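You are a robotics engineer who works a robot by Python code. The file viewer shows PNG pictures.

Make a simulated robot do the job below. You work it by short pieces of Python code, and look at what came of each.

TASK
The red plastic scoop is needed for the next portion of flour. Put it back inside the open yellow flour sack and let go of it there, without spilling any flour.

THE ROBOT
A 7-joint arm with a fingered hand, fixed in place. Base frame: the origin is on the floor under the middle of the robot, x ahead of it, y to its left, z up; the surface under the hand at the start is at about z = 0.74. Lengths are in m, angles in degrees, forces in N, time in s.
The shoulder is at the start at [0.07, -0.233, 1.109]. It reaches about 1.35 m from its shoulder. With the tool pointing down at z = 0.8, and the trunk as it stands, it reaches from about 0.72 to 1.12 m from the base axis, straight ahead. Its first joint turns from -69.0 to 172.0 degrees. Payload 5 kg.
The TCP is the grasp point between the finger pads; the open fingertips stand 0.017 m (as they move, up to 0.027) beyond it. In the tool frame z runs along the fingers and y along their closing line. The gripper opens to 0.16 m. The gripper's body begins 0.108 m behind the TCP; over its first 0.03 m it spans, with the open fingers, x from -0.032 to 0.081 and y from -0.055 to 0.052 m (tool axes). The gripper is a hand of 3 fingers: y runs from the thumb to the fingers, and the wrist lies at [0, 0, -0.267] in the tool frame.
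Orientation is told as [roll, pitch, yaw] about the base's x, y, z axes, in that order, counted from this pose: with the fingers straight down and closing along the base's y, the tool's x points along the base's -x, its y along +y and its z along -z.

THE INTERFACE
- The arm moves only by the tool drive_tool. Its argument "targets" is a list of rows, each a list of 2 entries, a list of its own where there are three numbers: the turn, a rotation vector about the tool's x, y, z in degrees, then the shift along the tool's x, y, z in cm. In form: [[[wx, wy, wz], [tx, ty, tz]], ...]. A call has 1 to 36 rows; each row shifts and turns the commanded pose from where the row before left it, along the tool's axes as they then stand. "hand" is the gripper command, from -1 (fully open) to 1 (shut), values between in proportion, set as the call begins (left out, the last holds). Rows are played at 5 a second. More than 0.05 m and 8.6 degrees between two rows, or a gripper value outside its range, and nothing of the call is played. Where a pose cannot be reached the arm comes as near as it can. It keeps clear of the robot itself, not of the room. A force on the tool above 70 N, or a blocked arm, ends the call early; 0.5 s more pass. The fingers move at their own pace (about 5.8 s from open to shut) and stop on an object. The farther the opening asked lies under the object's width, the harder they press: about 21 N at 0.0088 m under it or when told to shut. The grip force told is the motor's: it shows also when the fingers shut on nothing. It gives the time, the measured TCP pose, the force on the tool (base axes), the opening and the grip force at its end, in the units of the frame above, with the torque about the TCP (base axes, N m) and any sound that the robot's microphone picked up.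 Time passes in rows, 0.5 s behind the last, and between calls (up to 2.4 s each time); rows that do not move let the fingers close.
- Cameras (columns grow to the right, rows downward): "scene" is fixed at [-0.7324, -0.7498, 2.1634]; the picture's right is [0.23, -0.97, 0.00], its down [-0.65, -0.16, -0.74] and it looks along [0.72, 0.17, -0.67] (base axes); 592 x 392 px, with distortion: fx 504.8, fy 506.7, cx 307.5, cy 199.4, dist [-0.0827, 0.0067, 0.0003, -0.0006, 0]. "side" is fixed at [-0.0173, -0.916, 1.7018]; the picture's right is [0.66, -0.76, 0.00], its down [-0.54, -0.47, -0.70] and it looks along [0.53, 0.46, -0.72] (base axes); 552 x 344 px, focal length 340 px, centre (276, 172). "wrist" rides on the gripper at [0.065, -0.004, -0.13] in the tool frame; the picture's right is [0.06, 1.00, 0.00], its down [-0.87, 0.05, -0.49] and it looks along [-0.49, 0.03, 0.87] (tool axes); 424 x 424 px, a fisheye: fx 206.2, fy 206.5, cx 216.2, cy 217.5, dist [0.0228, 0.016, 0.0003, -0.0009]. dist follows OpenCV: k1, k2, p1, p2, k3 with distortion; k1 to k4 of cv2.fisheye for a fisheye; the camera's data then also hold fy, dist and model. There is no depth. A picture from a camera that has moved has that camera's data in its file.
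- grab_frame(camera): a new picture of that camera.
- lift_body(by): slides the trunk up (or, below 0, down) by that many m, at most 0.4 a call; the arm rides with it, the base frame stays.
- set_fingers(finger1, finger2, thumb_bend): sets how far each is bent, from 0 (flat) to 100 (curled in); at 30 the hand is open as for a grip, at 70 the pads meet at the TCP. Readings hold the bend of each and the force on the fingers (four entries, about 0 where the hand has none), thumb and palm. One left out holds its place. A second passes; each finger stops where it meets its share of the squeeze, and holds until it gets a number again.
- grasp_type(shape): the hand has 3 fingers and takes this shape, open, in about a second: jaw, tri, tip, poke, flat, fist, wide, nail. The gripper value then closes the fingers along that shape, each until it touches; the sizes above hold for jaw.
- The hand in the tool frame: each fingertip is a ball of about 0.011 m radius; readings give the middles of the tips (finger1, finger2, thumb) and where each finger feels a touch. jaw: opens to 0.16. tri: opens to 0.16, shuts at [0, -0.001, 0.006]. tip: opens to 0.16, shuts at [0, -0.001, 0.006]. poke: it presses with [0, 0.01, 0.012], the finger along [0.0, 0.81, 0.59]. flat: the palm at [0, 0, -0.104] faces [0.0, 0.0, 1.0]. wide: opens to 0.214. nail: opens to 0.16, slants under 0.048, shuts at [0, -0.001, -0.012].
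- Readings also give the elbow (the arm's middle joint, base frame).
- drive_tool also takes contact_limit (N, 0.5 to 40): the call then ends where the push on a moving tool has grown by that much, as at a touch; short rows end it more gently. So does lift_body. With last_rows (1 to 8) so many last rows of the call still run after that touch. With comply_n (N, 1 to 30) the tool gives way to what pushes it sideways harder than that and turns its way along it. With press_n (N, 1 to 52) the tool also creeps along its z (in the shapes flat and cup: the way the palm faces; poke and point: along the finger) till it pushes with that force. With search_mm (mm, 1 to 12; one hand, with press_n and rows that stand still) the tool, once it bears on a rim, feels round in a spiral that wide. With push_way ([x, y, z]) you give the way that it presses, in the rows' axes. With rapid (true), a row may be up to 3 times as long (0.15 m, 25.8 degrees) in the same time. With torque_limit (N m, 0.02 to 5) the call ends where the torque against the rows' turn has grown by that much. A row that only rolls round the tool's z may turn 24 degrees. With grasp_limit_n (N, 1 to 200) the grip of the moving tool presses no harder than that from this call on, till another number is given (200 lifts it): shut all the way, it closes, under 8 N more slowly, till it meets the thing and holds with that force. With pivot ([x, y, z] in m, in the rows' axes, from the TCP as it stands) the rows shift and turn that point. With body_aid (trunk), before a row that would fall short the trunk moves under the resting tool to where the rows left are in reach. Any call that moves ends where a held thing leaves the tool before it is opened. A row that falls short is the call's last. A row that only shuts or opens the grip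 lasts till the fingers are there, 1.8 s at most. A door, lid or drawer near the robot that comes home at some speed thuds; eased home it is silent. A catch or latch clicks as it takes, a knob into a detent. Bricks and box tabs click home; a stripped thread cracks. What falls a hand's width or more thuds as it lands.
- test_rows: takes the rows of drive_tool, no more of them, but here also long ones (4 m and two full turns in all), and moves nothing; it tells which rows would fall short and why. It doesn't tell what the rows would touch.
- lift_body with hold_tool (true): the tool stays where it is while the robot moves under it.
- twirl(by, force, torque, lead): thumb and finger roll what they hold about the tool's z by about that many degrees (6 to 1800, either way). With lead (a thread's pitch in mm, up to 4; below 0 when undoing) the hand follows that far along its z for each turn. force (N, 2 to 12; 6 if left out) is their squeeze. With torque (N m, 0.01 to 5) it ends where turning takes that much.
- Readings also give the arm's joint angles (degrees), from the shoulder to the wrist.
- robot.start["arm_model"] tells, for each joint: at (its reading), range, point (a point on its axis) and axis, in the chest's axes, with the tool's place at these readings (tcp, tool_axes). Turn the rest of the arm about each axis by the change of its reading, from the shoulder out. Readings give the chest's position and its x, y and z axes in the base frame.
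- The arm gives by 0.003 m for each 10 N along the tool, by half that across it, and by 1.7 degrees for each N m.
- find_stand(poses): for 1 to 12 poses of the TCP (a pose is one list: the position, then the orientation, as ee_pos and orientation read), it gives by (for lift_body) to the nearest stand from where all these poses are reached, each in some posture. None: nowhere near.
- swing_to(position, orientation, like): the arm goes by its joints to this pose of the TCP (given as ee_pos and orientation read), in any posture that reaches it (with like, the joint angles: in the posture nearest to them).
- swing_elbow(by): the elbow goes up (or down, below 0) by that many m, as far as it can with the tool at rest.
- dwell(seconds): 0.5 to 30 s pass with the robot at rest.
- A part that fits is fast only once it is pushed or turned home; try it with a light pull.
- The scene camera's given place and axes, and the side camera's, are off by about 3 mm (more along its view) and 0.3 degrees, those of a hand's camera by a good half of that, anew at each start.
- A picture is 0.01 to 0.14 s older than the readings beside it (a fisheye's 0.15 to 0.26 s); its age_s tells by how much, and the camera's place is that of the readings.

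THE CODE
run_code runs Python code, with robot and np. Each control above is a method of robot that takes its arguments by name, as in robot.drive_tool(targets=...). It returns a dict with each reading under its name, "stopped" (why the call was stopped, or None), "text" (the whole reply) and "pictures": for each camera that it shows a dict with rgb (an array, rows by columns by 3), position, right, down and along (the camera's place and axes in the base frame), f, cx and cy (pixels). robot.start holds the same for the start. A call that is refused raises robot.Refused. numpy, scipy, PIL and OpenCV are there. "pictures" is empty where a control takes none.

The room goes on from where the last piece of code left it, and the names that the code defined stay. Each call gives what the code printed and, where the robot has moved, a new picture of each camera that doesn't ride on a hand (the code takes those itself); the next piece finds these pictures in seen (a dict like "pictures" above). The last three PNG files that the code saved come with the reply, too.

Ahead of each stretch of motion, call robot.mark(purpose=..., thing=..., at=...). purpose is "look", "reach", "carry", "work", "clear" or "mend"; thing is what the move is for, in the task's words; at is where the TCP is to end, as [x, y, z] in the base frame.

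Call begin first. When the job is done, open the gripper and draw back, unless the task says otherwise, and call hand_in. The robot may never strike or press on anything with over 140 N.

Request:
begin()

```text
The code runs in /workdir/runs/start0.
time: 0.0
ee_pos: [0.7751, -0.1213, 1.1959]
orientation: [0.0, 0.1, 0.0]
wrist_force: [0.7, 0.5, 0.2]
wrist_torque: [-0.01, 0.03, 0.02]
grip_width: 0.1598
gripper_force: 0.1
shape: jaw
bend: [30.0, 30.0, 30.0]
finger forces: [0.0, 0.1, 0.1, 0.0, 0.0, 0.0]
fingertips: [[0.0149, 0.0908, 0.0064], [-0.0149, 0.0894, 0.0074], [-0.0002, -0.092, 0.0046]]
joint angles: [142.9, 18.5, -124.3, 85.4, -83.7, 49.6, 54.1]
elbow: [0.4139, -0.383, 1.5289]
trunk travel left (down, up): [-0.499, 0.441]
chest position: [0.005, -0.0026, 1.1072]
chest axes: [[1.0, -0.0002, -0.0043], [0.0002, 1.0, 0.0028], [0.0043, -0.0028, 1.0]]
at 0 s; pictures: scene, side
```

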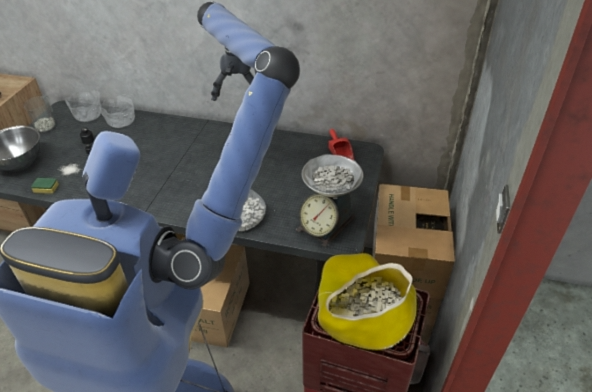

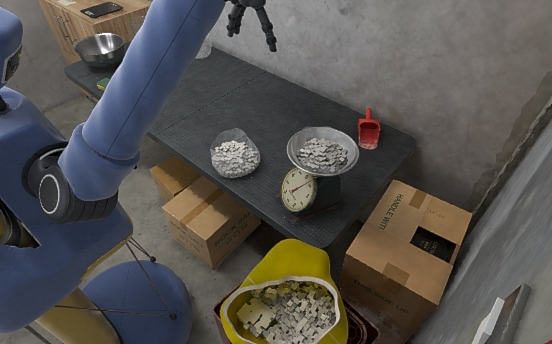

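```python
from PIL import Image
import cv2
print(robot.start.keys())
for k,v in robot.start['pictures'].items():
    print(k,{a:b for a,b in v.items() if a!='rgb'})
print(robot.start['arm_model'])
def crop(p,box,s,name):
    im=Image.fromarray(p['rgb'] if isinstance(p,dict) else p).crop(box); im=im.resize((im.width*s,im.height*s),Image.BICUBIC); im.save(name)
P=robot.start['pictures']
crop(P['scene'],(290,115,390,205),10,'a.png')
crop(P['side'],(320,90,420,180),10,'b.png')
w=robot.grab_frame(camera='wrist')
print(w.keys())
W=w['pictures']['wrist']
print({a:b for a,b in W.items() if a!='rgb'})
crop(W,(0,0,424,424),2,'c.png')
```

```text
dict_keys(['stopped', 'text', 'time', 'ee_pos', 'orientation', 'wrist_force', 'wrist_torque', 'grip_width', 'gripper_force', 'shape', 'bend', 'finger forces', 'fingertips', 'joint angles', 'elbow', 'trunk travel left (down, up)', 'chest position', 'chest axes', 'pictures', 'arm_model'])
scene {'position': array([-0.7324, -0.7498,  2.1634]), 'right': array([ 0.2327, -0.9726,  0.    ]), 'down': array([-0.6529, -0.1562, -0.7412]), 'along': array([ 0.7209,  0.1724, -0.6713]), 'f': 504.8, 'cx': 307.5, 'cy': 199.4, 'fy': 506.7, 'dist': array([-0.0827,  0.0067,  0.0003, -0.0006,  0.    ]), 'model': 'radial', 'age_s': 0.091}
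wrist {'position': array([ 0.7085, -0.1246,  1.3254]), 'right': array([-6.130e-02,  9.981e-01,  7.000e-04]), 'down': array([0.8694, 0.053 , 0.4912]), 'along': array([ 0.4903,  0.0306, -0.8711]), 'f': 206.2, 'cx': 216.2, 'cy': 217.5, 'fy': 206.5, 'dist': array([ 0.0228,  0.016 ,  0.0003, -0.0009]), 'model': 'fisheye', 'age_s': 0.227}
side {'position': array([-0.0173, -0.916 ,  1.7018]), 'right': array([ 0.6556, -0.7551,  0.    ]), 'down': array([-0.5406, -0.4693, -0.6982]), 'along': array([ 0.5272,  0.4577, -0.7159]), 'f': 340.4, 'cx': 276.0, 'cy': 172.0, 'age_s': 0.117}
{'at': [142.89, 18.46, -124.27, 85.42, -83.71, 49.64, 54.13], 'range': [[-66.0, 170.0], [-23.0, 147.0], [-147.0, 147.0], [2.0, 144.0], [-84.0, 84.0], [-115.0, 115.0], [-172.0, 172.0]], 'point': [[0.0653, -0.1422, 0.0012], [0.0653, -0.2301, 0.0015], [0.1612, -0.2831, 0.1295], [0.4078, -0.3772, 0.4232], [0.7035, -0.0708, 0.4226], [0.7621, -0.1132, 0.3622], [0.7625, -0.1135, 0.3072]], 'axis': [[0.0, -1.0, 0.0028], [0.8, -0.0017, -0.6], [0.5691, -0.3145, 0.7597], [-0.5541, 0.536, 0.637], [0.5187, -0.3761, 0.7677], [0.5865, 0.81, 0.0006], [0.0076, -0.0048, -1.0]], 'slides': [False, False, False, False, False, False, False], 'tcp': [0.7641, -0.1145, 0.0955], 'tool_axes': [[-1.0, 0.0006, -0.0076], [0.0006, 1.0, -0.0048], [0.0076, -0.0048, -1.0]]}
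dict_keys(['stopped', 'text', 'taken', 'pictures'])
{'position': array([ 0.7085, -0.1246,  1.3254]), 'right': array([-6.130e-02,  9.981e-01,  7.000e-04]), 'down': array([0.8694, 0.053 , 0.4912]), 'along': array([ 0.4903,  0.0306, -0.8711]), 'f': 206.2, 'cx': 216.2, 'cy': 217.5, 'fy': 206.5, 'dist': array([ 0.0228,  0.016 ,  0.0003, -0.0009]), 'model': 'fisheye', 'age_s': 0.227}
at 0 s; pictures: a.png, b.png, c.png
```

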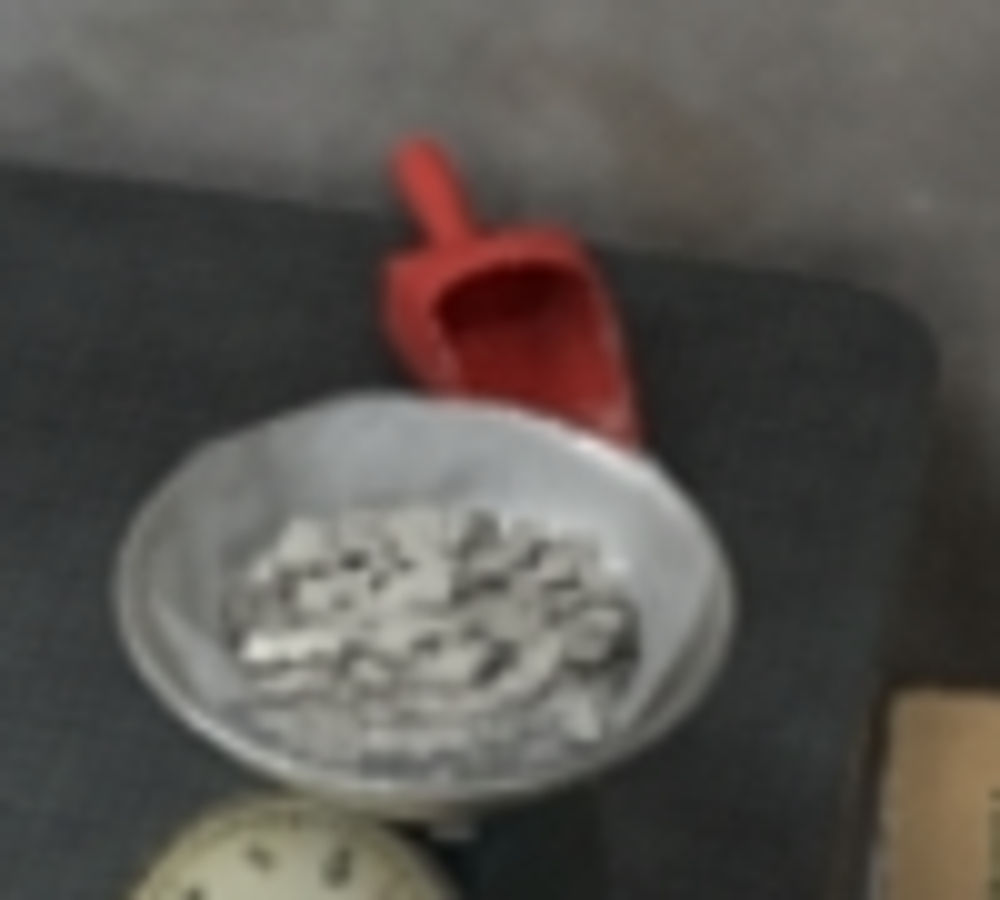

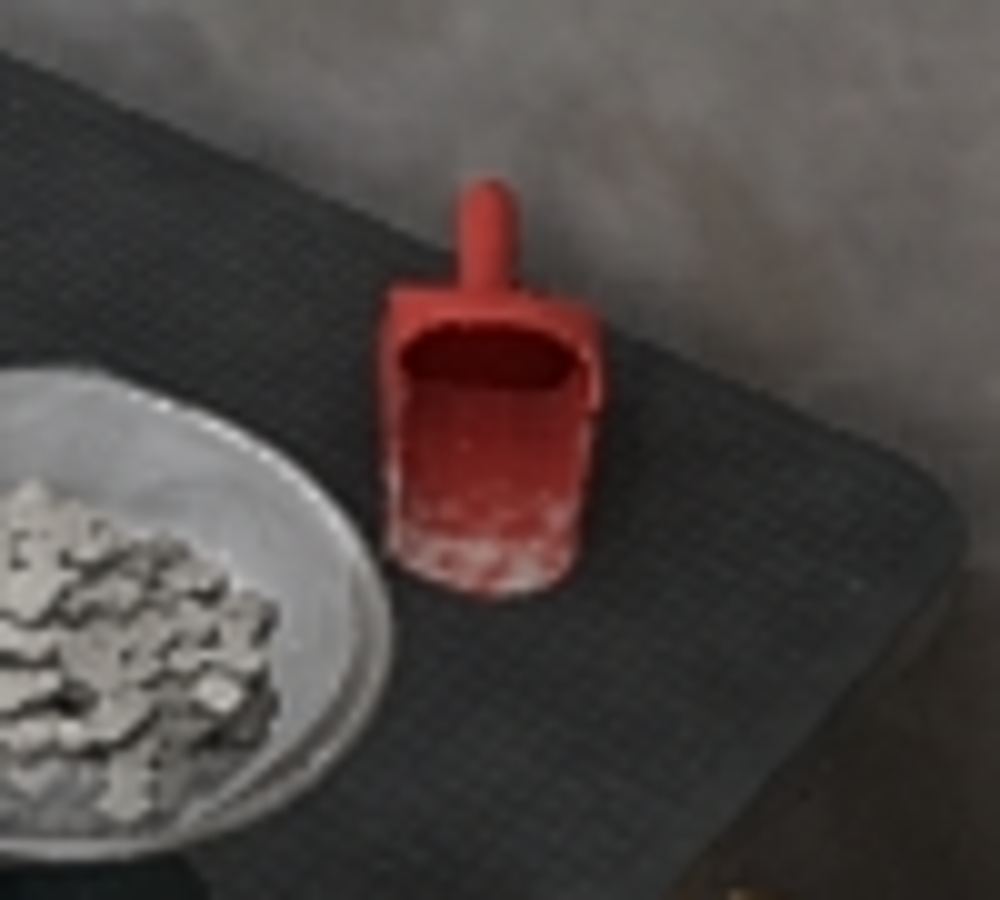

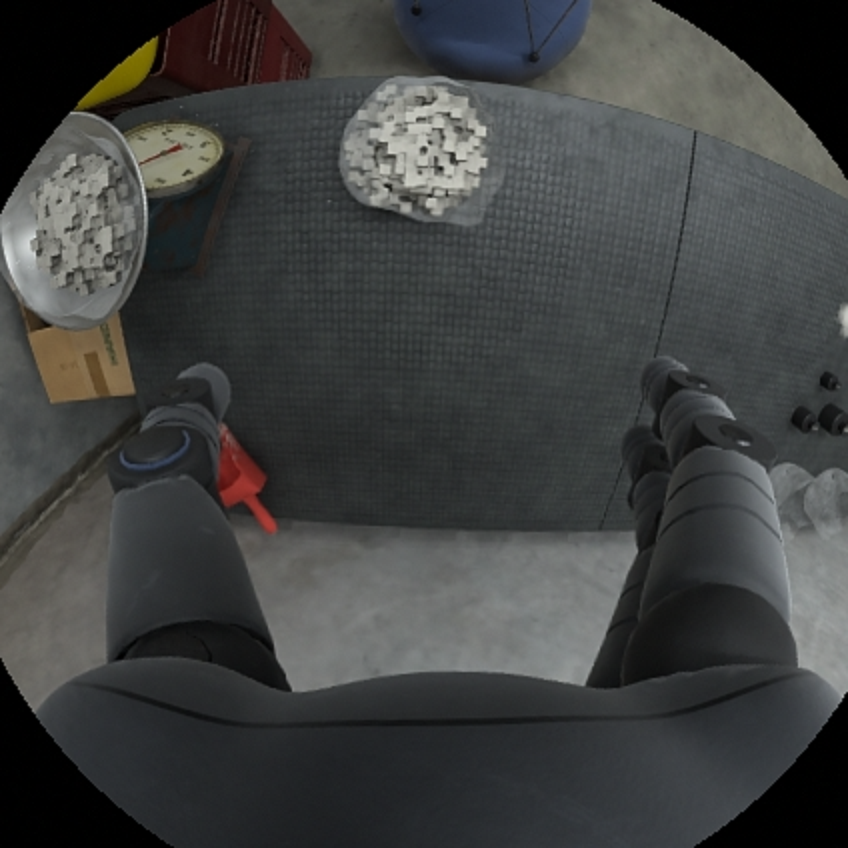

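```python
def ray(c,u,v):
    K=np.array([[c['f'],0,c['cx']],[0,c.get('fy',c['f']),c['cy']],[0,0,1.]])
    pt=np.array([[[u,v]]],float)
    m=c.get('model')
    if m=='fisheye': n=cv2.fisheye.undistortPoints(pt,K,np.array(c['dist'],float))[0,0]
    elif m=='radial': n=cv2.undistortPoints(pt,K,np.array(c['dist'],float))[0,0]
    else: n=[(u-c['cx'])/c['f'],(v-c['cy'])/c['f']]
    d=n[0]*np.array(c['right'])+n[1]*np.array(c['down'])+np.array(c['along'])
    return np.array(c['position']),d/np.linalg.norm(d)
def proj(c,X):
    X=np.atleast_2d(np.array(X,float))-c['position']
    Y=np.stack([X@c['right'],X@c['down'],X@c['along']],1)
    K=np.array([[c['f'],0,c['cx']],[0,c.get('fy',c['f']),c['cy']],[0,0,1.]])
    m=c.get('model')
    if m=='fisheye':
        r=np.hypot(Y[:,0],Y[:,1]); th=np.arctan2(r,Y[:,2]); k=c['dist']
        td=th*(1+k[0]*th**2+k[1]*th**4+k[2]*th**6+k[3]*th**8)
        return np.stack([K[0,0]*td*Y[:,0]/r+K[0,2],K[1,1]*td*Y[:,1]/r+K[1,2]],1)
    return cv2.projectPoints(Y,np.zeros(3),np.zeros(3),K,np.array(c['dist'],float) if m=='radial' else None)[0][:,0]
def tri(*obs):
    A=np.zeros((3,3));b=np.zeros(3);R=[]
    for c,u,v in obs:
        o,d=ray(c,u,v);M=np.eye(3)-np.outer(d,d);A+=M;b+=M@o;R.append((M,o))
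    X=np.linalg.solve(A,b)
    return X.round(4),[round(float(np.linalg.norm(M@(X-o))),4) for M,o in R]
def onz(c,u,v,z):
    o,d=ray(c,u,v);return (o+d*(z-o[2])/d[2]).round(4)
S,D=P['scene'],P['side']
sc=lambda x,y:(S,290+x/10-.5,115+y/10-.5)
sd=lambda x,y:(D,320+x/10-.5,90+y/10-.5)
wr=lambda x,y:(W,x/2-.5,y/2-.5)
print('handle end',tri(sc(417,160),sd(487,200),wr(271,527)))
print('handle root',tri(sc(455,240),sd(487,292),wr(249,498)))
print('back corner',tri(sc(388,262),sd(390,292),wr(266,478)))
print('back corner2',tri(sc(572,230),sd(597,305)))
print('lip',onz(*sd(487,597),.742),onz(*sd(390,555),.745),onz(*sd(578,560),.745))
print('table corner',tri(sc(920,320),sd(950,490)))
for p in [(0,55),(440,265),(620,330),(890,455)]: print(onz(*sd(*p),.74))
for p in [(0,168),(360,215),(850,283)]: print(onz(*sc(*p),.74))
for p in [(300,522),(450,529),(600,530)]: print(onz(*wr(*p),.74))
print('scale pan',tri((S,332,174.5),(D,322.5,150.5),wr(72,220)))
crop(S,(290,235,450,392),6,'a.png')
crop(D,(200,224,400,344),5,'b.png')
crop(W,(90,190,170,280),10,'c.png')
```

```text
handle end (array([ 1.2219, -0.3935,  0.7966]), [0.008, 0.0006, 0.0074])
handle root (array([ 1.1611, -0.4259,  0.7959]), [0.0086, 0.0023, 0.0095])
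back corner (array([ 1.127 , -0.3946,  0.7955]), [0.0161, 0.0054, 0.0214])
back corner2 (array([ 1.1439, -0.4846,  0.83  ]), [0.0026, 0.0026])
lip [ 1.0456 -0.5078  0.742 ] [ 1.0387 -0.4642  0.745 ] [ 1.0882 -0.5262  0.745 ]
table corner (array([ 1.1508, -0.6449,  0.8076]), [0.0015, 0.0015])
[ 1.2467 -0.1104  0.74  ]
[ 1.2383 -0.3706  0.74  ]
[ 1.2492 -0.459   0.74  ]
[ 1.2468 -0.5932  0.74  ]
[ 1.2613 -0.1816  0.74  ]
[ 1.2634 -0.3629  0.74  ]
[ 1.2638 -0.6036  0.74  ]
[ 1.2454 -0.3515  0.74  ]
[ 1.2385 -0.0601  0.74  ]
[1.2353 0.2461 0.74  ]
scale pan (array([ 0.6857, -0.4988,  0.9758]), [0.0083, 0.002, 0.0095])
at 0 s; pictures: a.png, b.png, c.png
```

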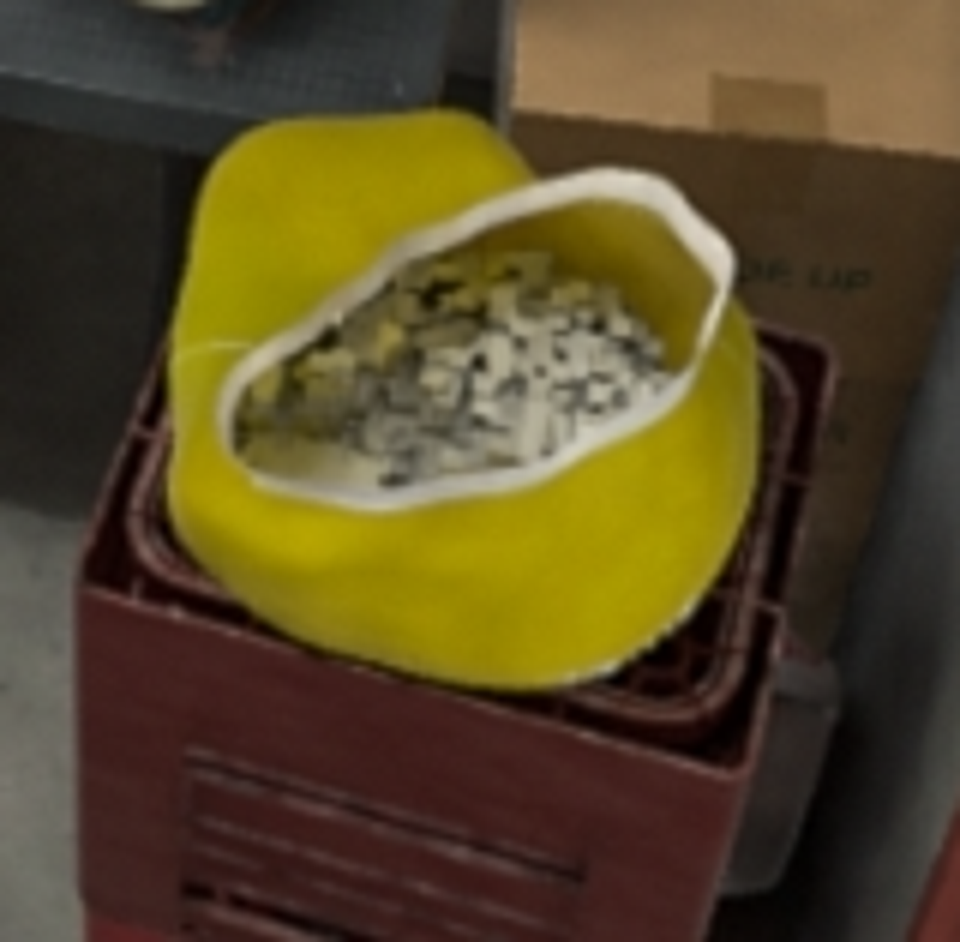

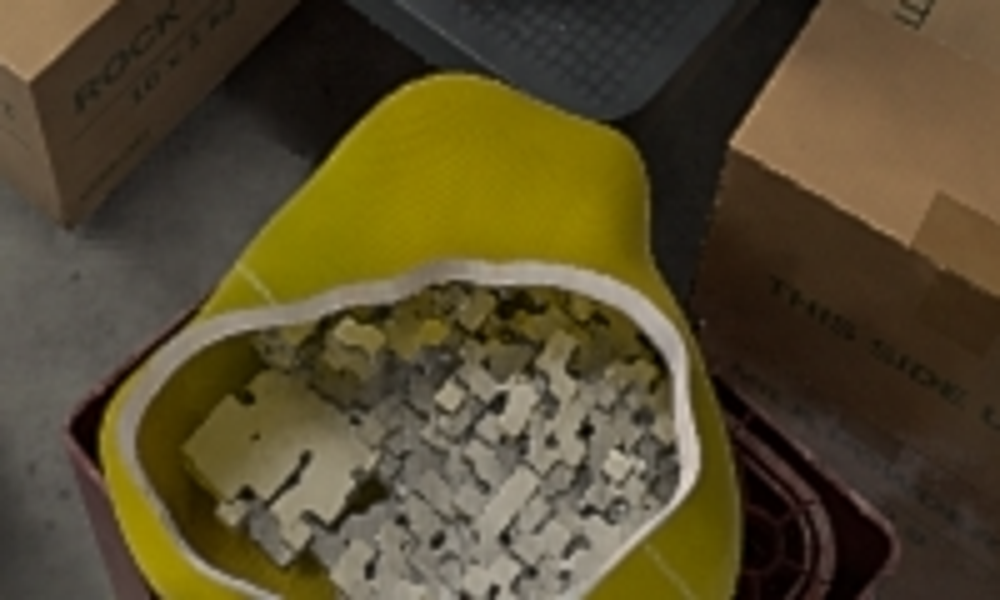

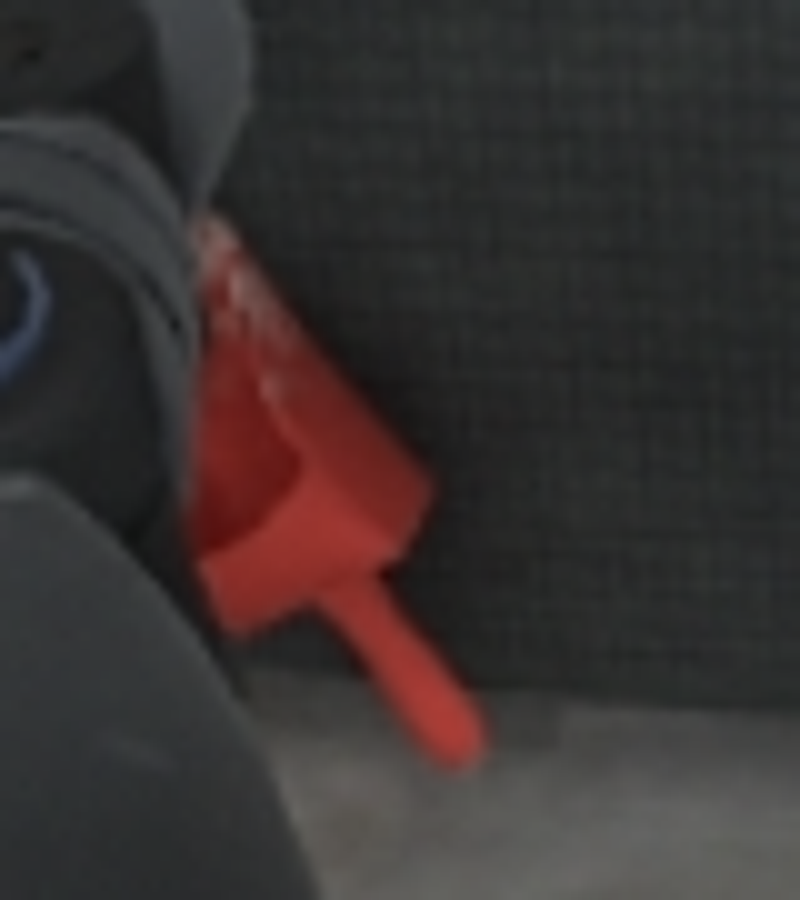

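```python
w2=lambda x,y:(W,90+x/10-.5,190+y/10-.5)
for n,o in dict(end=(sc(418,162),sd(487,203),w2(455,740)),c1=(sc(388,262),sd(390,292),w2(395,560)),c2=(sc(562,226),sd(595,303),w2(235,637)),root=(sc(455,240),sd(487,292),w2(345,590))).items():
    print(n,tri(*o),tri(*o[1:]),tri(*o[:2]),tri(o[0],o[2]))
crop(S,(0,60,400,280),4,'a.png')
crop(D,(60,20,440,270),4,'b.png')
crop(W,(0,0,424,300),4,'c.png')
```

```text
end (array([ 1.2238, -0.3938,  0.795 ]), [0.0074, 0.0017, 0.0058]) (array([ 1.2224, -0.3921,  0.7918]), [0.002, 0.002]) (array([ 1.2033, -0.4016,  0.8128]), [0.0038, 0.0038]) (array([ 1.2256, -0.3944,  0.7944]), [0.0066, 0.0066])
c1 (array([ 1.1345, -0.3978,  0.8   ]), [0.0072, 0.0038, 0.0035]) (array([ 1.1335, -0.3963,  0.7964]), [0.0002, 0.0002]) (array([ 1.1119, -0.4062,  0.8189]), [0.0046, 0.0046]) (array([ 1.1362, -0.3984,  0.8009]), [0.0054, 0.0054])
c2 (array([ 1.1795, -0.471 ,  0.8014]), [0.0072, 0.001, 0.0063]) (array([ 1.178 , -0.4694,  0.7984]), [0.0027, 0.0027]) (array([ 1.1596, -0.4777,  0.8195]), [0.0033, 0.0033]) (array([ 1.1807, -0.4715,  0.8009]), [0.0067, 0.0067])
root (array([ 1.1611, -0.4259,  0.7959]), [0.0086, 0.0023, 0.0095]) (array([ 1.1609, -0.4256,  0.7902]), [0.0053, 0.0053]) (array([ 1.1632, -0.4278,  0.7999]), [0.0041, 0.0041]) (array([ 1.157 , -0.424 ,  0.7994]), [0.0089, 0.0089])
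at 0 s; pictures: a.png, b.png, c.png
```

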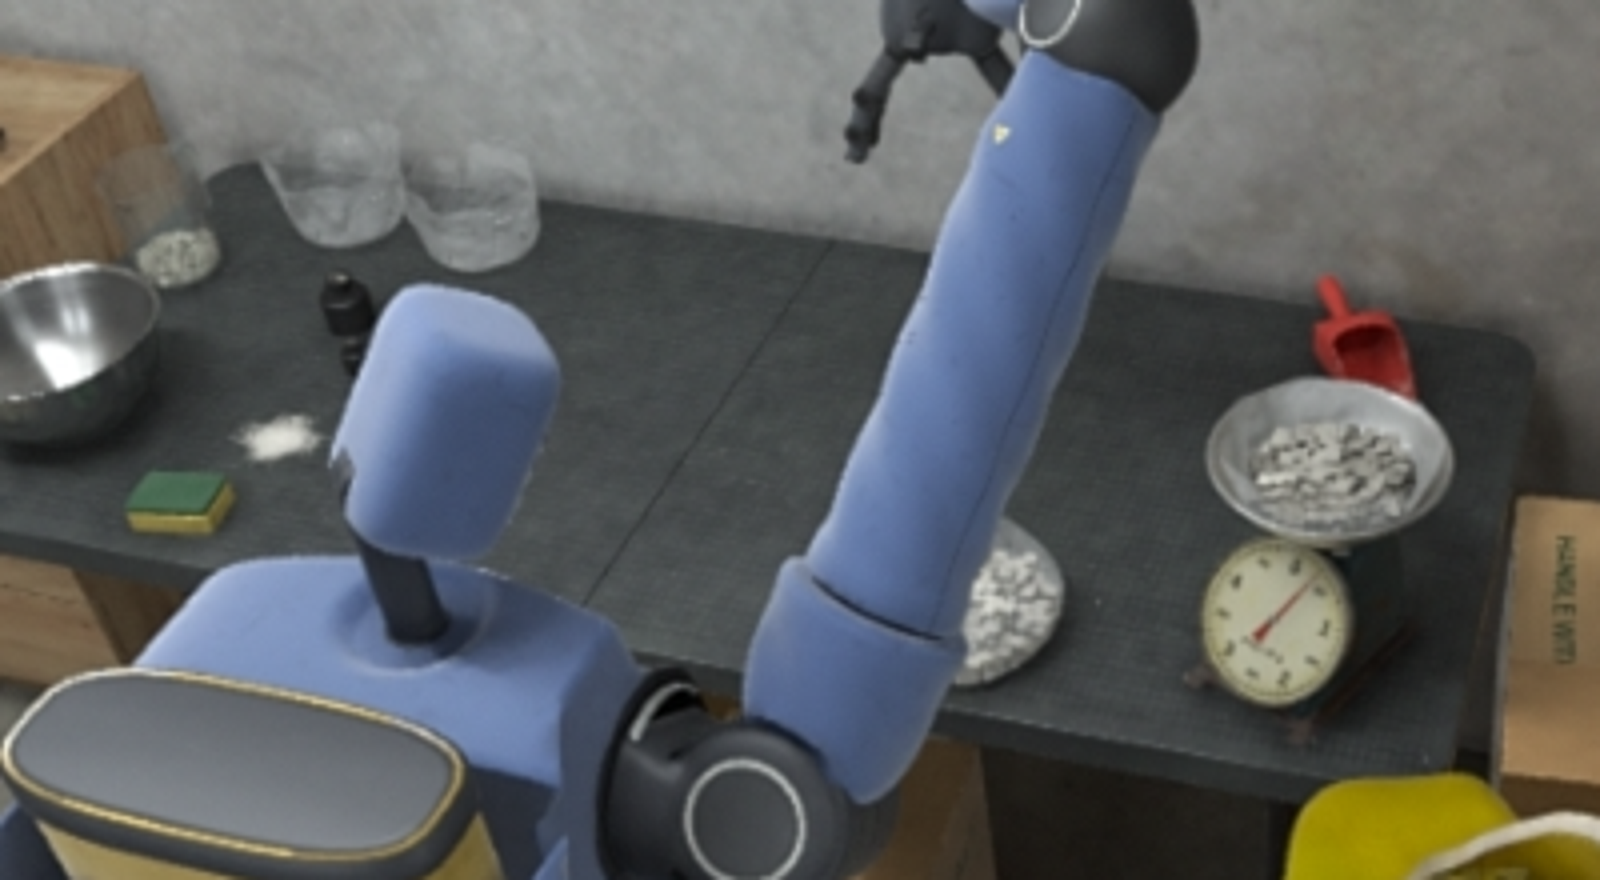

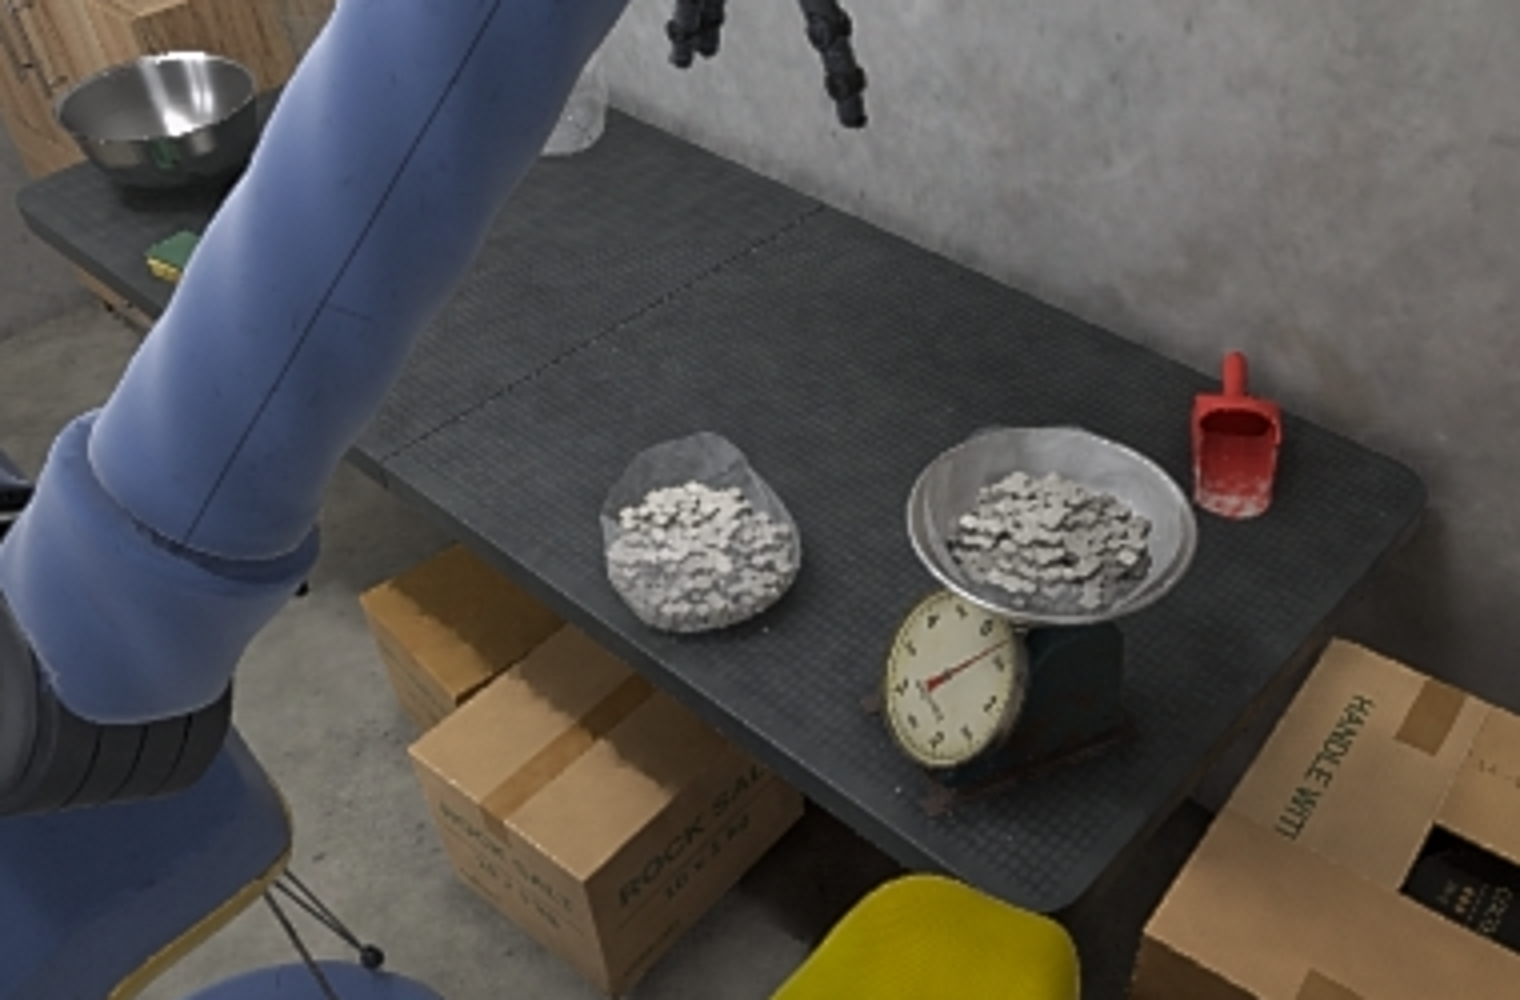

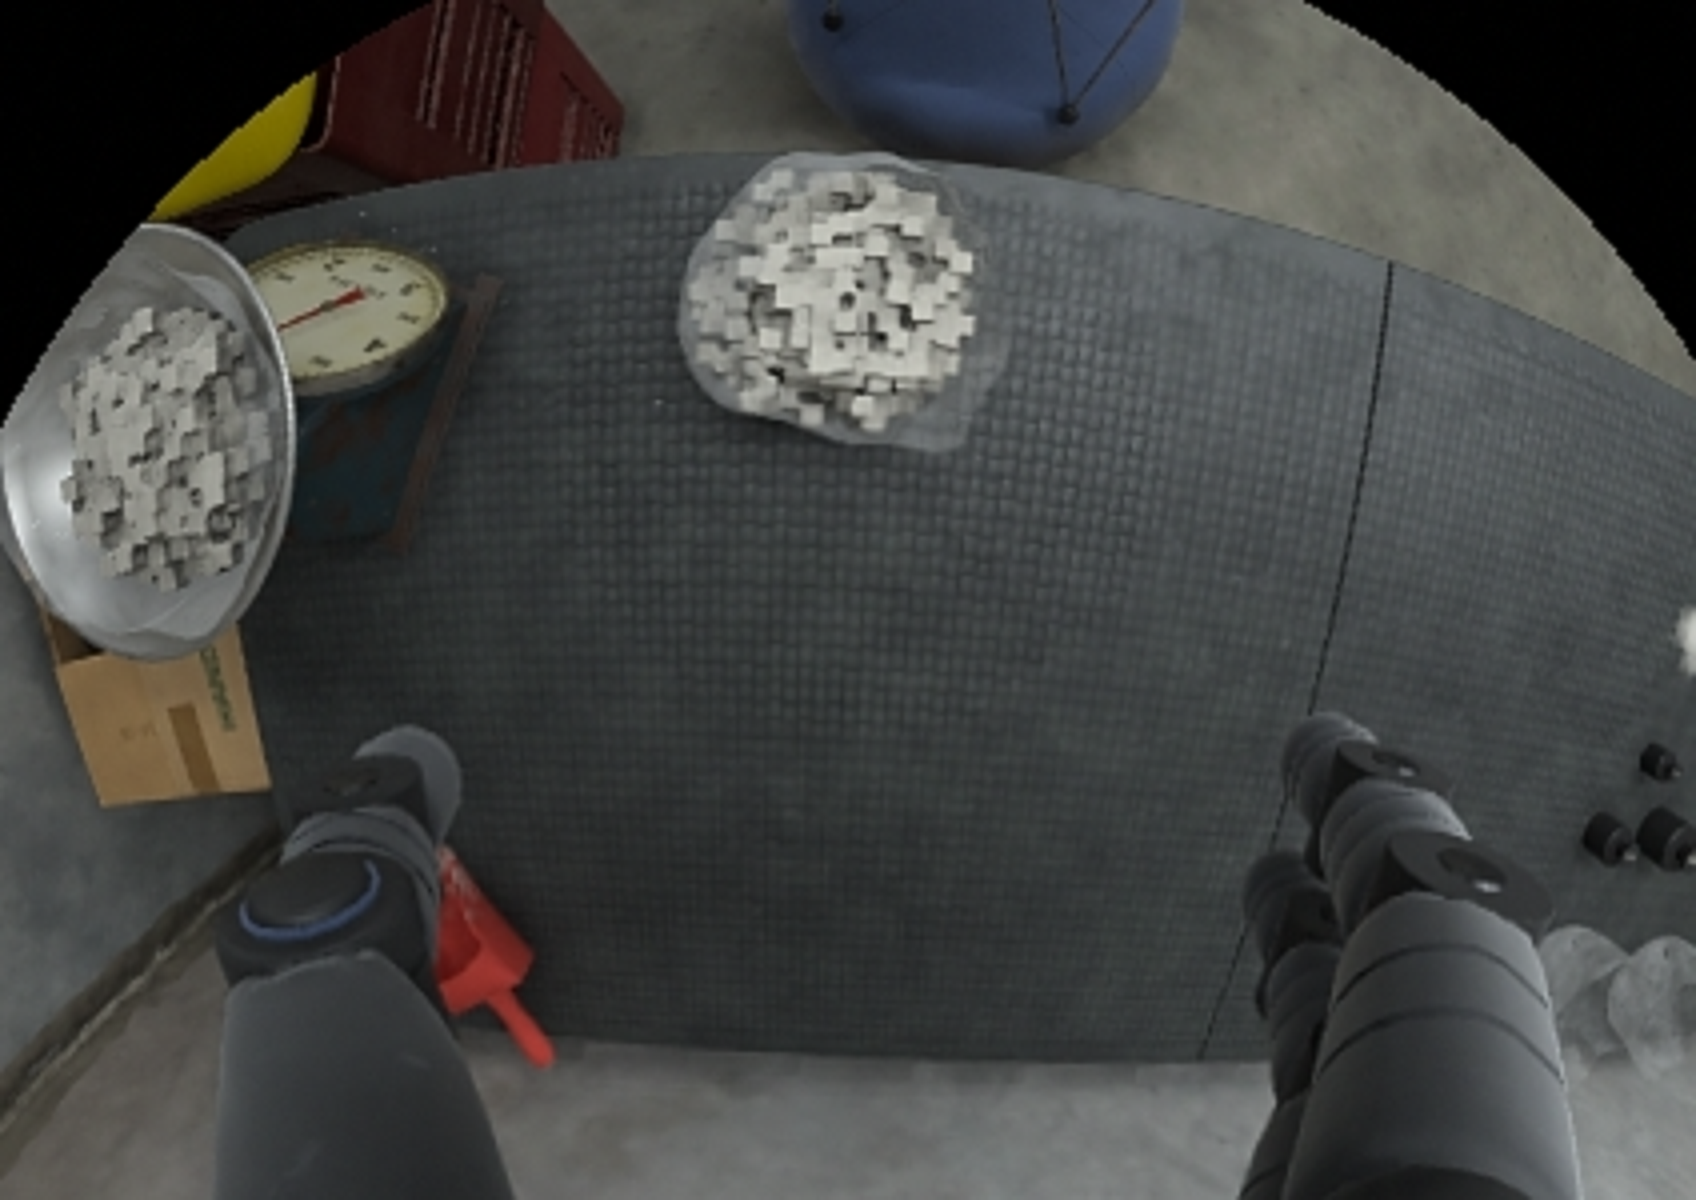

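```python
from scipy.spatial.transform import Rotation as Rot
from scipy.optimize import least_squares
s4=lambda x,y:(0,x/4-.5,60+y/4-.5)
d4=lambda x,y:(1,60+x/4-.5,20+y/4-.5)
w4=lambda x,y:(2,x/4-.5,y/4-.5)
ix=lambda o:([S is o[0],D is o[0],W is o[0]].index(True),o[1],o[2])
F=dict(seamfar=[s4(833,241),d4(826,207),w4(1200,1058)],seamnear=[d4(385,459),w4(1391,261)],speck=[s4(1098,601),d4(765,630),w4(659,401)],
 sp2=[d4(897,790),w4(363,214)],needle=[s4(1258,638),d4(930,686),w4(360,294)],
 end=[ix(o) for o in (sc(418,162),sd(487,203),w2(455,740))],c1=[ix(o) for o in (sc(388,262),sd(390,292),w2(395,560))],c2=[ix(o) for o in (sc(562,226),sd(595,303),w2(235,637))])
cams=[S,D,W]
def adj(c,p):
    c=dict(c);R=Rot.from_rotvec(p[:3]).as_matrix()
    for k in('right','down','along'):c[k]=R@c[k]
    c['position']=c['position']+p[3:];return c
for n,o in F.items(): print(n,tri(*[(cams[i],u,v) for i,u,v in o]))
X0=np.array([tri(*[(cams[i],u,v) for i,u,v in o])[0] for o in F.values()])
ee=np.array(robot.start['ee_pos']);tips=np.array(robot.start['fingertips'])*[-1,1,-1]+ee
print('tips side',(proj(D,tips)+.5-[60,20])*4,'scene',(proj(S,tips)+.5-[0,60])*4,'wrist',(proj(W,tips)+.5)*4)
def res(p):
    cs=[adj(c,p[6*i:6*i+6]) for i,c in enumerate(cams)];X=p[18:].reshape(-1,3);r=[]
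    for x,o in zip(X,F.values()):
        for i,u,v in o:r+=list((proj(cs[i],x)[0]-[u,v])/.5)
    for i,s in enumerate([1,1,.6]): r+=list(p[6*i:6*i+3]/np.radians(.3*s))+list(p[6*i+3:6*i+6]/(.003*s))
    r+=list((X[:4,2]-X[:4,2].mean())/.001)+[(X[:4,2].mean()-.74)/.005]
    return np.array(r)
o=least_squares(res,np.r_[np.zeros(18),X0.ravel()],loss='soft_l1')
print(o.cost,np.degrees(o.x[:18].reshape(3,6)[:,:3]).round(2),o.x[:18].reshape(3,6)[:,3:].round(4))
for n,x in zip(F,o.x[18:].reshape(-1,3)):print(n,x.round(4))
S2,D2,W2=[adj(c,o.x[6*i:6*i+6]) for i,c in enumerate(cams)]
```

```text
seamfar (array([1.2122, 0.2262, 0.7689]), [0.0076, 0.0055, 0.0047])
seamnear (array([0.5113, 0.2373, 0.7528]), [0.0006, 0.0006])
speck (array([ 0.6563, -0.2595,  0.7495]), [0.0298, 0.0524, 0.0257])
sp2 (array([ 0.5284, -0.479 ,  0.7668]), [0.0015, 0.0015])
needle (array([ 0.6013, -0.4524,  0.8204]), [0.0056, 0.002, 0.0045])
end (array([ 1.2238, -0.3938,  0.795 ]), [0.0074, 0.0017, 0.0058])
c1 (array([ 1.1345, -0.3978,  0.8   ]), [0.0072, 0.0038, 0.0035])
c2 (array([ 1.1795, -0.471 ,  0.8014]), [0.0072, 0.001, 0.0063])
tips side [[682.93370183  59.12190772]
 [708.75803326  49.60896654]
 [852.46940207 114.84187232]] scene [[ 850.5362466   162.97565809]
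 [ 863.8890412   147.76839319]
 [1044.2097      176.41259214]] wrist [[1326.07051314  786.67147398]
 [1277.28252611  912.07694185]
 [ 398.95621188  808.86099515]]
66.54964391449302 [[ 0.01  0.27  0.1 ]
 [-0.02  0.05  0.05]
 [ 0.11 -0.09 -0.  ]] [[-0.0004  0.001  -0.0003]
 [-0.0003 -0.0015 -0.0006]
 [ 0.0003  0.0002 -0.0002]]
seamfar [1.2292 0.2427 0.7478]
seamnear [0.511  0.2412 0.7478]
speck [ 0.6806 -0.2644  0.7472]
sp2 [ 0.5273 -0.4799  0.7488]
needle [ 0.5999 -0.4509  0.8138]
end [ 1.2248 -0.3917  0.7881]
c1 [ 1.1356 -0.3959  0.7932]
c2 [ 1.18   -0.4692  0.7949]
at 0 s; pictures: none, as the robot has not moved
```

```python
F['speck']=[s4(1098,601),w4(659,401)]
o=least_squares(res,np.r_[np.zeros(18),X0.ravel()],loss='soft_l1')
print(o.cost,np.degrees(o.x[:18].reshape(3,6)[:,:3]).round(2),o.x[:18].reshape(3,6)[:,3:].round(4))
for n,x in zip(F,o.x[18:].reshape(-1,3)):print(n,x.round(4))
S2,D2,W2=[adj(c,o.x[6*i:6*i+6]) for i,c in enumerate(cams)]
rs=np.array([(226,410),(243,370),(290,345),(340,302),(400,252),(470,220),(540,195),(610,182),(660,190),(695,228),(725,265),(712,320),(688,380),(640,415),(580,447),(525,478),(450,492),(385,502),(320,494),(260,480),(230,450)],float)/6-.5+[290,235]
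rd=np.array([(265,595),(205,570),(165,515),(128,450),(130,410),(160,365),(205,332),(280,315),(350,295),(400,290),(450,270),(520,272),(590,282),(640,310),(675,350),(683,410),(690,470),(670,510),(625,552),(575,598)],float)/5-.5+[200,224]
def dens(p,closed=False,n=20):
    if closed:p=np.vstack([p,p[:1]])
    return np.vstack([np.linspace(a,b,n,endpoint=False) for a,b in zip(p[:-1],p[1:])])
RS=dens(rs,True)
for q in rd:
    out=[tri((S2,*s),(D2,*q)) for s in RS]
    e=np.array([x[1][0] for x in out])
    c=[i for i in range(len(e)) if e[i]<=e[i-1] and e[i]<e[(i+1)%len(e)] and e[i]<.006]
    print(q.round(1),[(i//20,out[i][0].round(3).tolist(),e[i]) for i in c])
print('seam L',tri((S2,290+250/6-.5,235+348/6-.5),(D2,200+275/5-.5,224+303/5-.5)))
print('flour',tri((S2,290+332/6-.5,235+365/6-.5),(D2,200+358/5-.5,224+335/5-.5)),tri((S2,290+390/6-.5,235+335/6-.5),(D2,200+432/5-.5,224+330/5-.5)))
print('crate',tri((S2,290+830/6-.5,235+345/6-.5),(D2,200+893/5-.5,224+535/5-.5)),tri((S2,290+78/6-.5,235+580/6-.5),(D2,200+70/5-.5,224+425/5-.5)))
```

```text
14.533038534756017 [[ 0.04  0.28  0.09]
 [ 0.    0.06  0.05]
 [ 0.15 -0.08  0.03]] [[-0.0001  0.0009 -0.0003]
 [-0.0012 -0.0014 -0.0006]
 [ 0.0004  0.0001 -0.0002]]
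seamfar [1.228  0.2427 0.7489]
seamnear [0.5107 0.2412 0.7487]
speck [ 0.6823 -0.2639  0.7485]
sp2 [ 0.5281 -0.478   0.7498]
needle [ 0.5999 -0.4505  0.8135]
end [ 1.2249 -0.391   0.7879]
c1 [ 1.1355 -0.3952  0.7931]
c2 [ 1.1801 -0.4685  0.7946]
[252.5 342.5] [(8, [0.077, -0.793, 1.218], np.float64(0.0002)), (15, [0.134, -0.718, 0.93], np.float64(0.0003))]
[240.5 337.5] [(8, [0.066, -0.783, 1.241], np.float64(0.0001)), (16, [0.124, -0.691, 0.926], np.float64(0.0002))]
[232.5 326.5] [(7, [0.068, -0.766, 1.244], np.float64(0.0001)), (17, [0.134, -0.653, 0.901], np.float64(0.0003))]
[225.1 313.5] [(6, [0.079, -0.737, 1.22], np.float64(0.0001)), (19, [0.146, -0.613, 0.886], np.float64(0.0001))]
[225.5 305.5] [(5, [0.094, -0.717, 1.186], np.float64(0.0001)), (19, [0.161, -0.598, 0.881], np.float64(0.0))]
[231.5 296.5] [(4, [0.127, -0.687, 1.12], np.float64(0.0001)), (20, [0.189, -0.588, 0.87], np.float64(0.0001))]
[240.5 289.9] [(0, [0.221, -0.586, 0.852], np.float64(0.0)), (1, [0.202, -0.612, 0.919], np.float64(0.0)), (3, [0.177, -0.646, 1.006], np.float64(0.0006)), (3, [0.171, -0.655, 1.027], np.float64(0.0007)), (3, [0.165, -0.663, 1.048], np.float64(0.0008)), (4, [0.16, -0.67, 1.065], np.float64(0.0009))]
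[255.5 286.5] [(0, [0.286, -0.572, 0.751], np.float64(0.0)), (4, [0.201, -0.669, 1.016], np.float64(0.0001))]
[269.5 282.5] [(0, [0.361, -0.558, 0.642], np.float64(0.0)), (4, [0.246, -0.666, 0.962], np.float64(0.0))]
[279.5 281.5] [(4, [0.268, -0.678, 0.95], np.float64(0.0)), (20, [0.426, -0.547, 0.537], np.float64(0.0002))]
[289.5 277.5] [(4, [0.319, -0.669, 0.882], np.float64(0.0)), (20, [0.505, -0.532, 0.43], np.float64(0.0002))]
[303.5 277.9] [(5, [0.337, -0.7, 0.892], np.float64(0.0002)), (20, [0.645, -0.512, 0.193], np.float64(0.0001))]
[317.5 279.9] [(6, [0.353, -0.732, 0.9], np.float64(0.0)), (19, [0.796, -0.51, -0.056], np.float64(0.0004))]
[327.5 285.5] [(7, [0.344, -0.764, 0.927], np.float64(0.0)), (18, [0.837, -0.557, -0.124], np.float64(0.0002))]
[334.5 293.5] [(8, [0.334, -0.79, 0.937], np.float64(0.0001)), (16, [0.784, -0.628, -0.038], np.float64(0.0002))]
[336.1 305.5] [(9, [0.312, -0.809, 0.939], np.float64(0.0002)), (15, [0.602, -0.714, 0.272], np.float64(0.0001))]
[337.5 317.5] [(10, [0.294, -0.826, 0.935], np.float64(0.0001)), (13, [0.441, -0.783, 0.573], np.float64(0.0001))]
[333.5 325.5] [(11, [0.287, -0.825, 0.9], np.float64(0.0001)), (12, [0.353, -0.805, 0.727], np.float64(0.0))]
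[324.5 333.9] [(11, [0.262, -0.819, 0.889], np.float64(0.0001)), (12, [0.274, -0.815, 0.856], np.float64(0.0001))]
[314.5 343.1] [(12, [0.219, -0.817, 0.933], np.float64(0.0022))]
seam L (array([ 0.2681, -0.5879,  0.8236]), [0.004, 0.004])
flour (array([ 0.2921, -0.6281,  0.794 ]), [0.0004, 0.0004]) (array([ 0.323 , -0.6559,  0.7899]), [0.0006, 0.0006])
crate (array([ 0.4202, -0.9051,  0.7312]), [0.0, 0.0]) (array([ 0.1679, -0.5141,  0.723 ]), [0.0023, 0.0023])
at 0 s; pictures: none, as the robot has not moved
```

```python
def xy_inter(a,b):
    (o1,d1),(o2,d2)=ray(*a),ray(*b)
    t=np.linalg.solve(np.c_[d1[:2],-d2[:2]],(o2-o1)[:2]);return (o1+t[0]*d1).round(3),(o2+t[1]*d2).round(3)
print('corner',xy_inter((S2,477,70),(W2,150/4,965/4)),xy_inter((D2,520,141),(W2,150/4,965/4)))
R0=np.diag([-1.,1,-1])
def ori(R): return Rot.from_matrix(R@R0.T).as_euler('xyz',degrees=True)
def mat(o): return Rot.from_euler('xyz',o,degrees=True).as_matrix()@R0
Rz=lambda a:Rot.from_euler('z',a,degrees=True).as_matrix()
Ry=lambda a:Rot.from_euler('y',a,degrees=True).as_matrix()
Rx=lambda a:Rot.from_euler('x',a,degrees=True).as_matrix()
g=np.array([1.19,-0.412,0.783])
for pit,rol in [(15,0),(20,0),(25,0),(30,0),(15,10),(20,10),(25,10),(15,15),(20,15)]:
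    R=Rz(31.5)@Rx(-rol)@Ry(-pit)@R0
    wrist=g-.267*R[:,2]
    r=robot.find_stand(poses=[list(g)+list(ori(R))])
    print(pit,rol,wrist.round(3),np.linalg.norm(wrist-[.07,-.233,1.109]).round(3),r['text'])
for pit in (20,30,45):
    R=Rz(-58)@Rx(-10)@Ry(-pit)@R0
    for z in (.84,1.0,1.15):
        print(pit,z,robot.find_stand(poses=[[.28,-.77,z]+list(ori(R))])['text'])
```

```text
corner (array([ 1.258, -0.99 ,  1.168]), array([ 1.258, -0.99 ,  0.692])) (array([ 1.242, -0.965,  0.913]), array([ 1.242, -0.965,  0.709]))
15 0 [ 1.131 -0.448  1.041] 1.085 by: None
20 0 [ 1.112 -0.46   1.034] 1.069 by: None
25 0 [ 1.094 -0.471  1.025] 1.054 by: None
30 0 [ 1.076 -0.482  1.014] 1.041 by: None
15 10 [ 1.108 -0.41   1.037] 1.055 by: None
20 10 [ 1.089 -0.423  1.03 ] 1.04 by: None
25 10 [ 1.072 -0.435  1.021] 1.026 by: 0.0
15 15 [ 1.096 -0.391  1.032] 1.041 by: None
20 15 [ 1.078 -0.404  1.025] 1.026 by: 0.0
20 0.84 by: 0.0
20 1.0 by: 0.0
20 1.15 by: 0.0
30 0.84 by: 0.0
30 1.0 by: 0.0
30 1.15 by: 0.0
45 0.84 by: 0.1
45 1.0 by: -0.1
45 1.15 by: 0.0
at 0 s; pictures: scene, side
```

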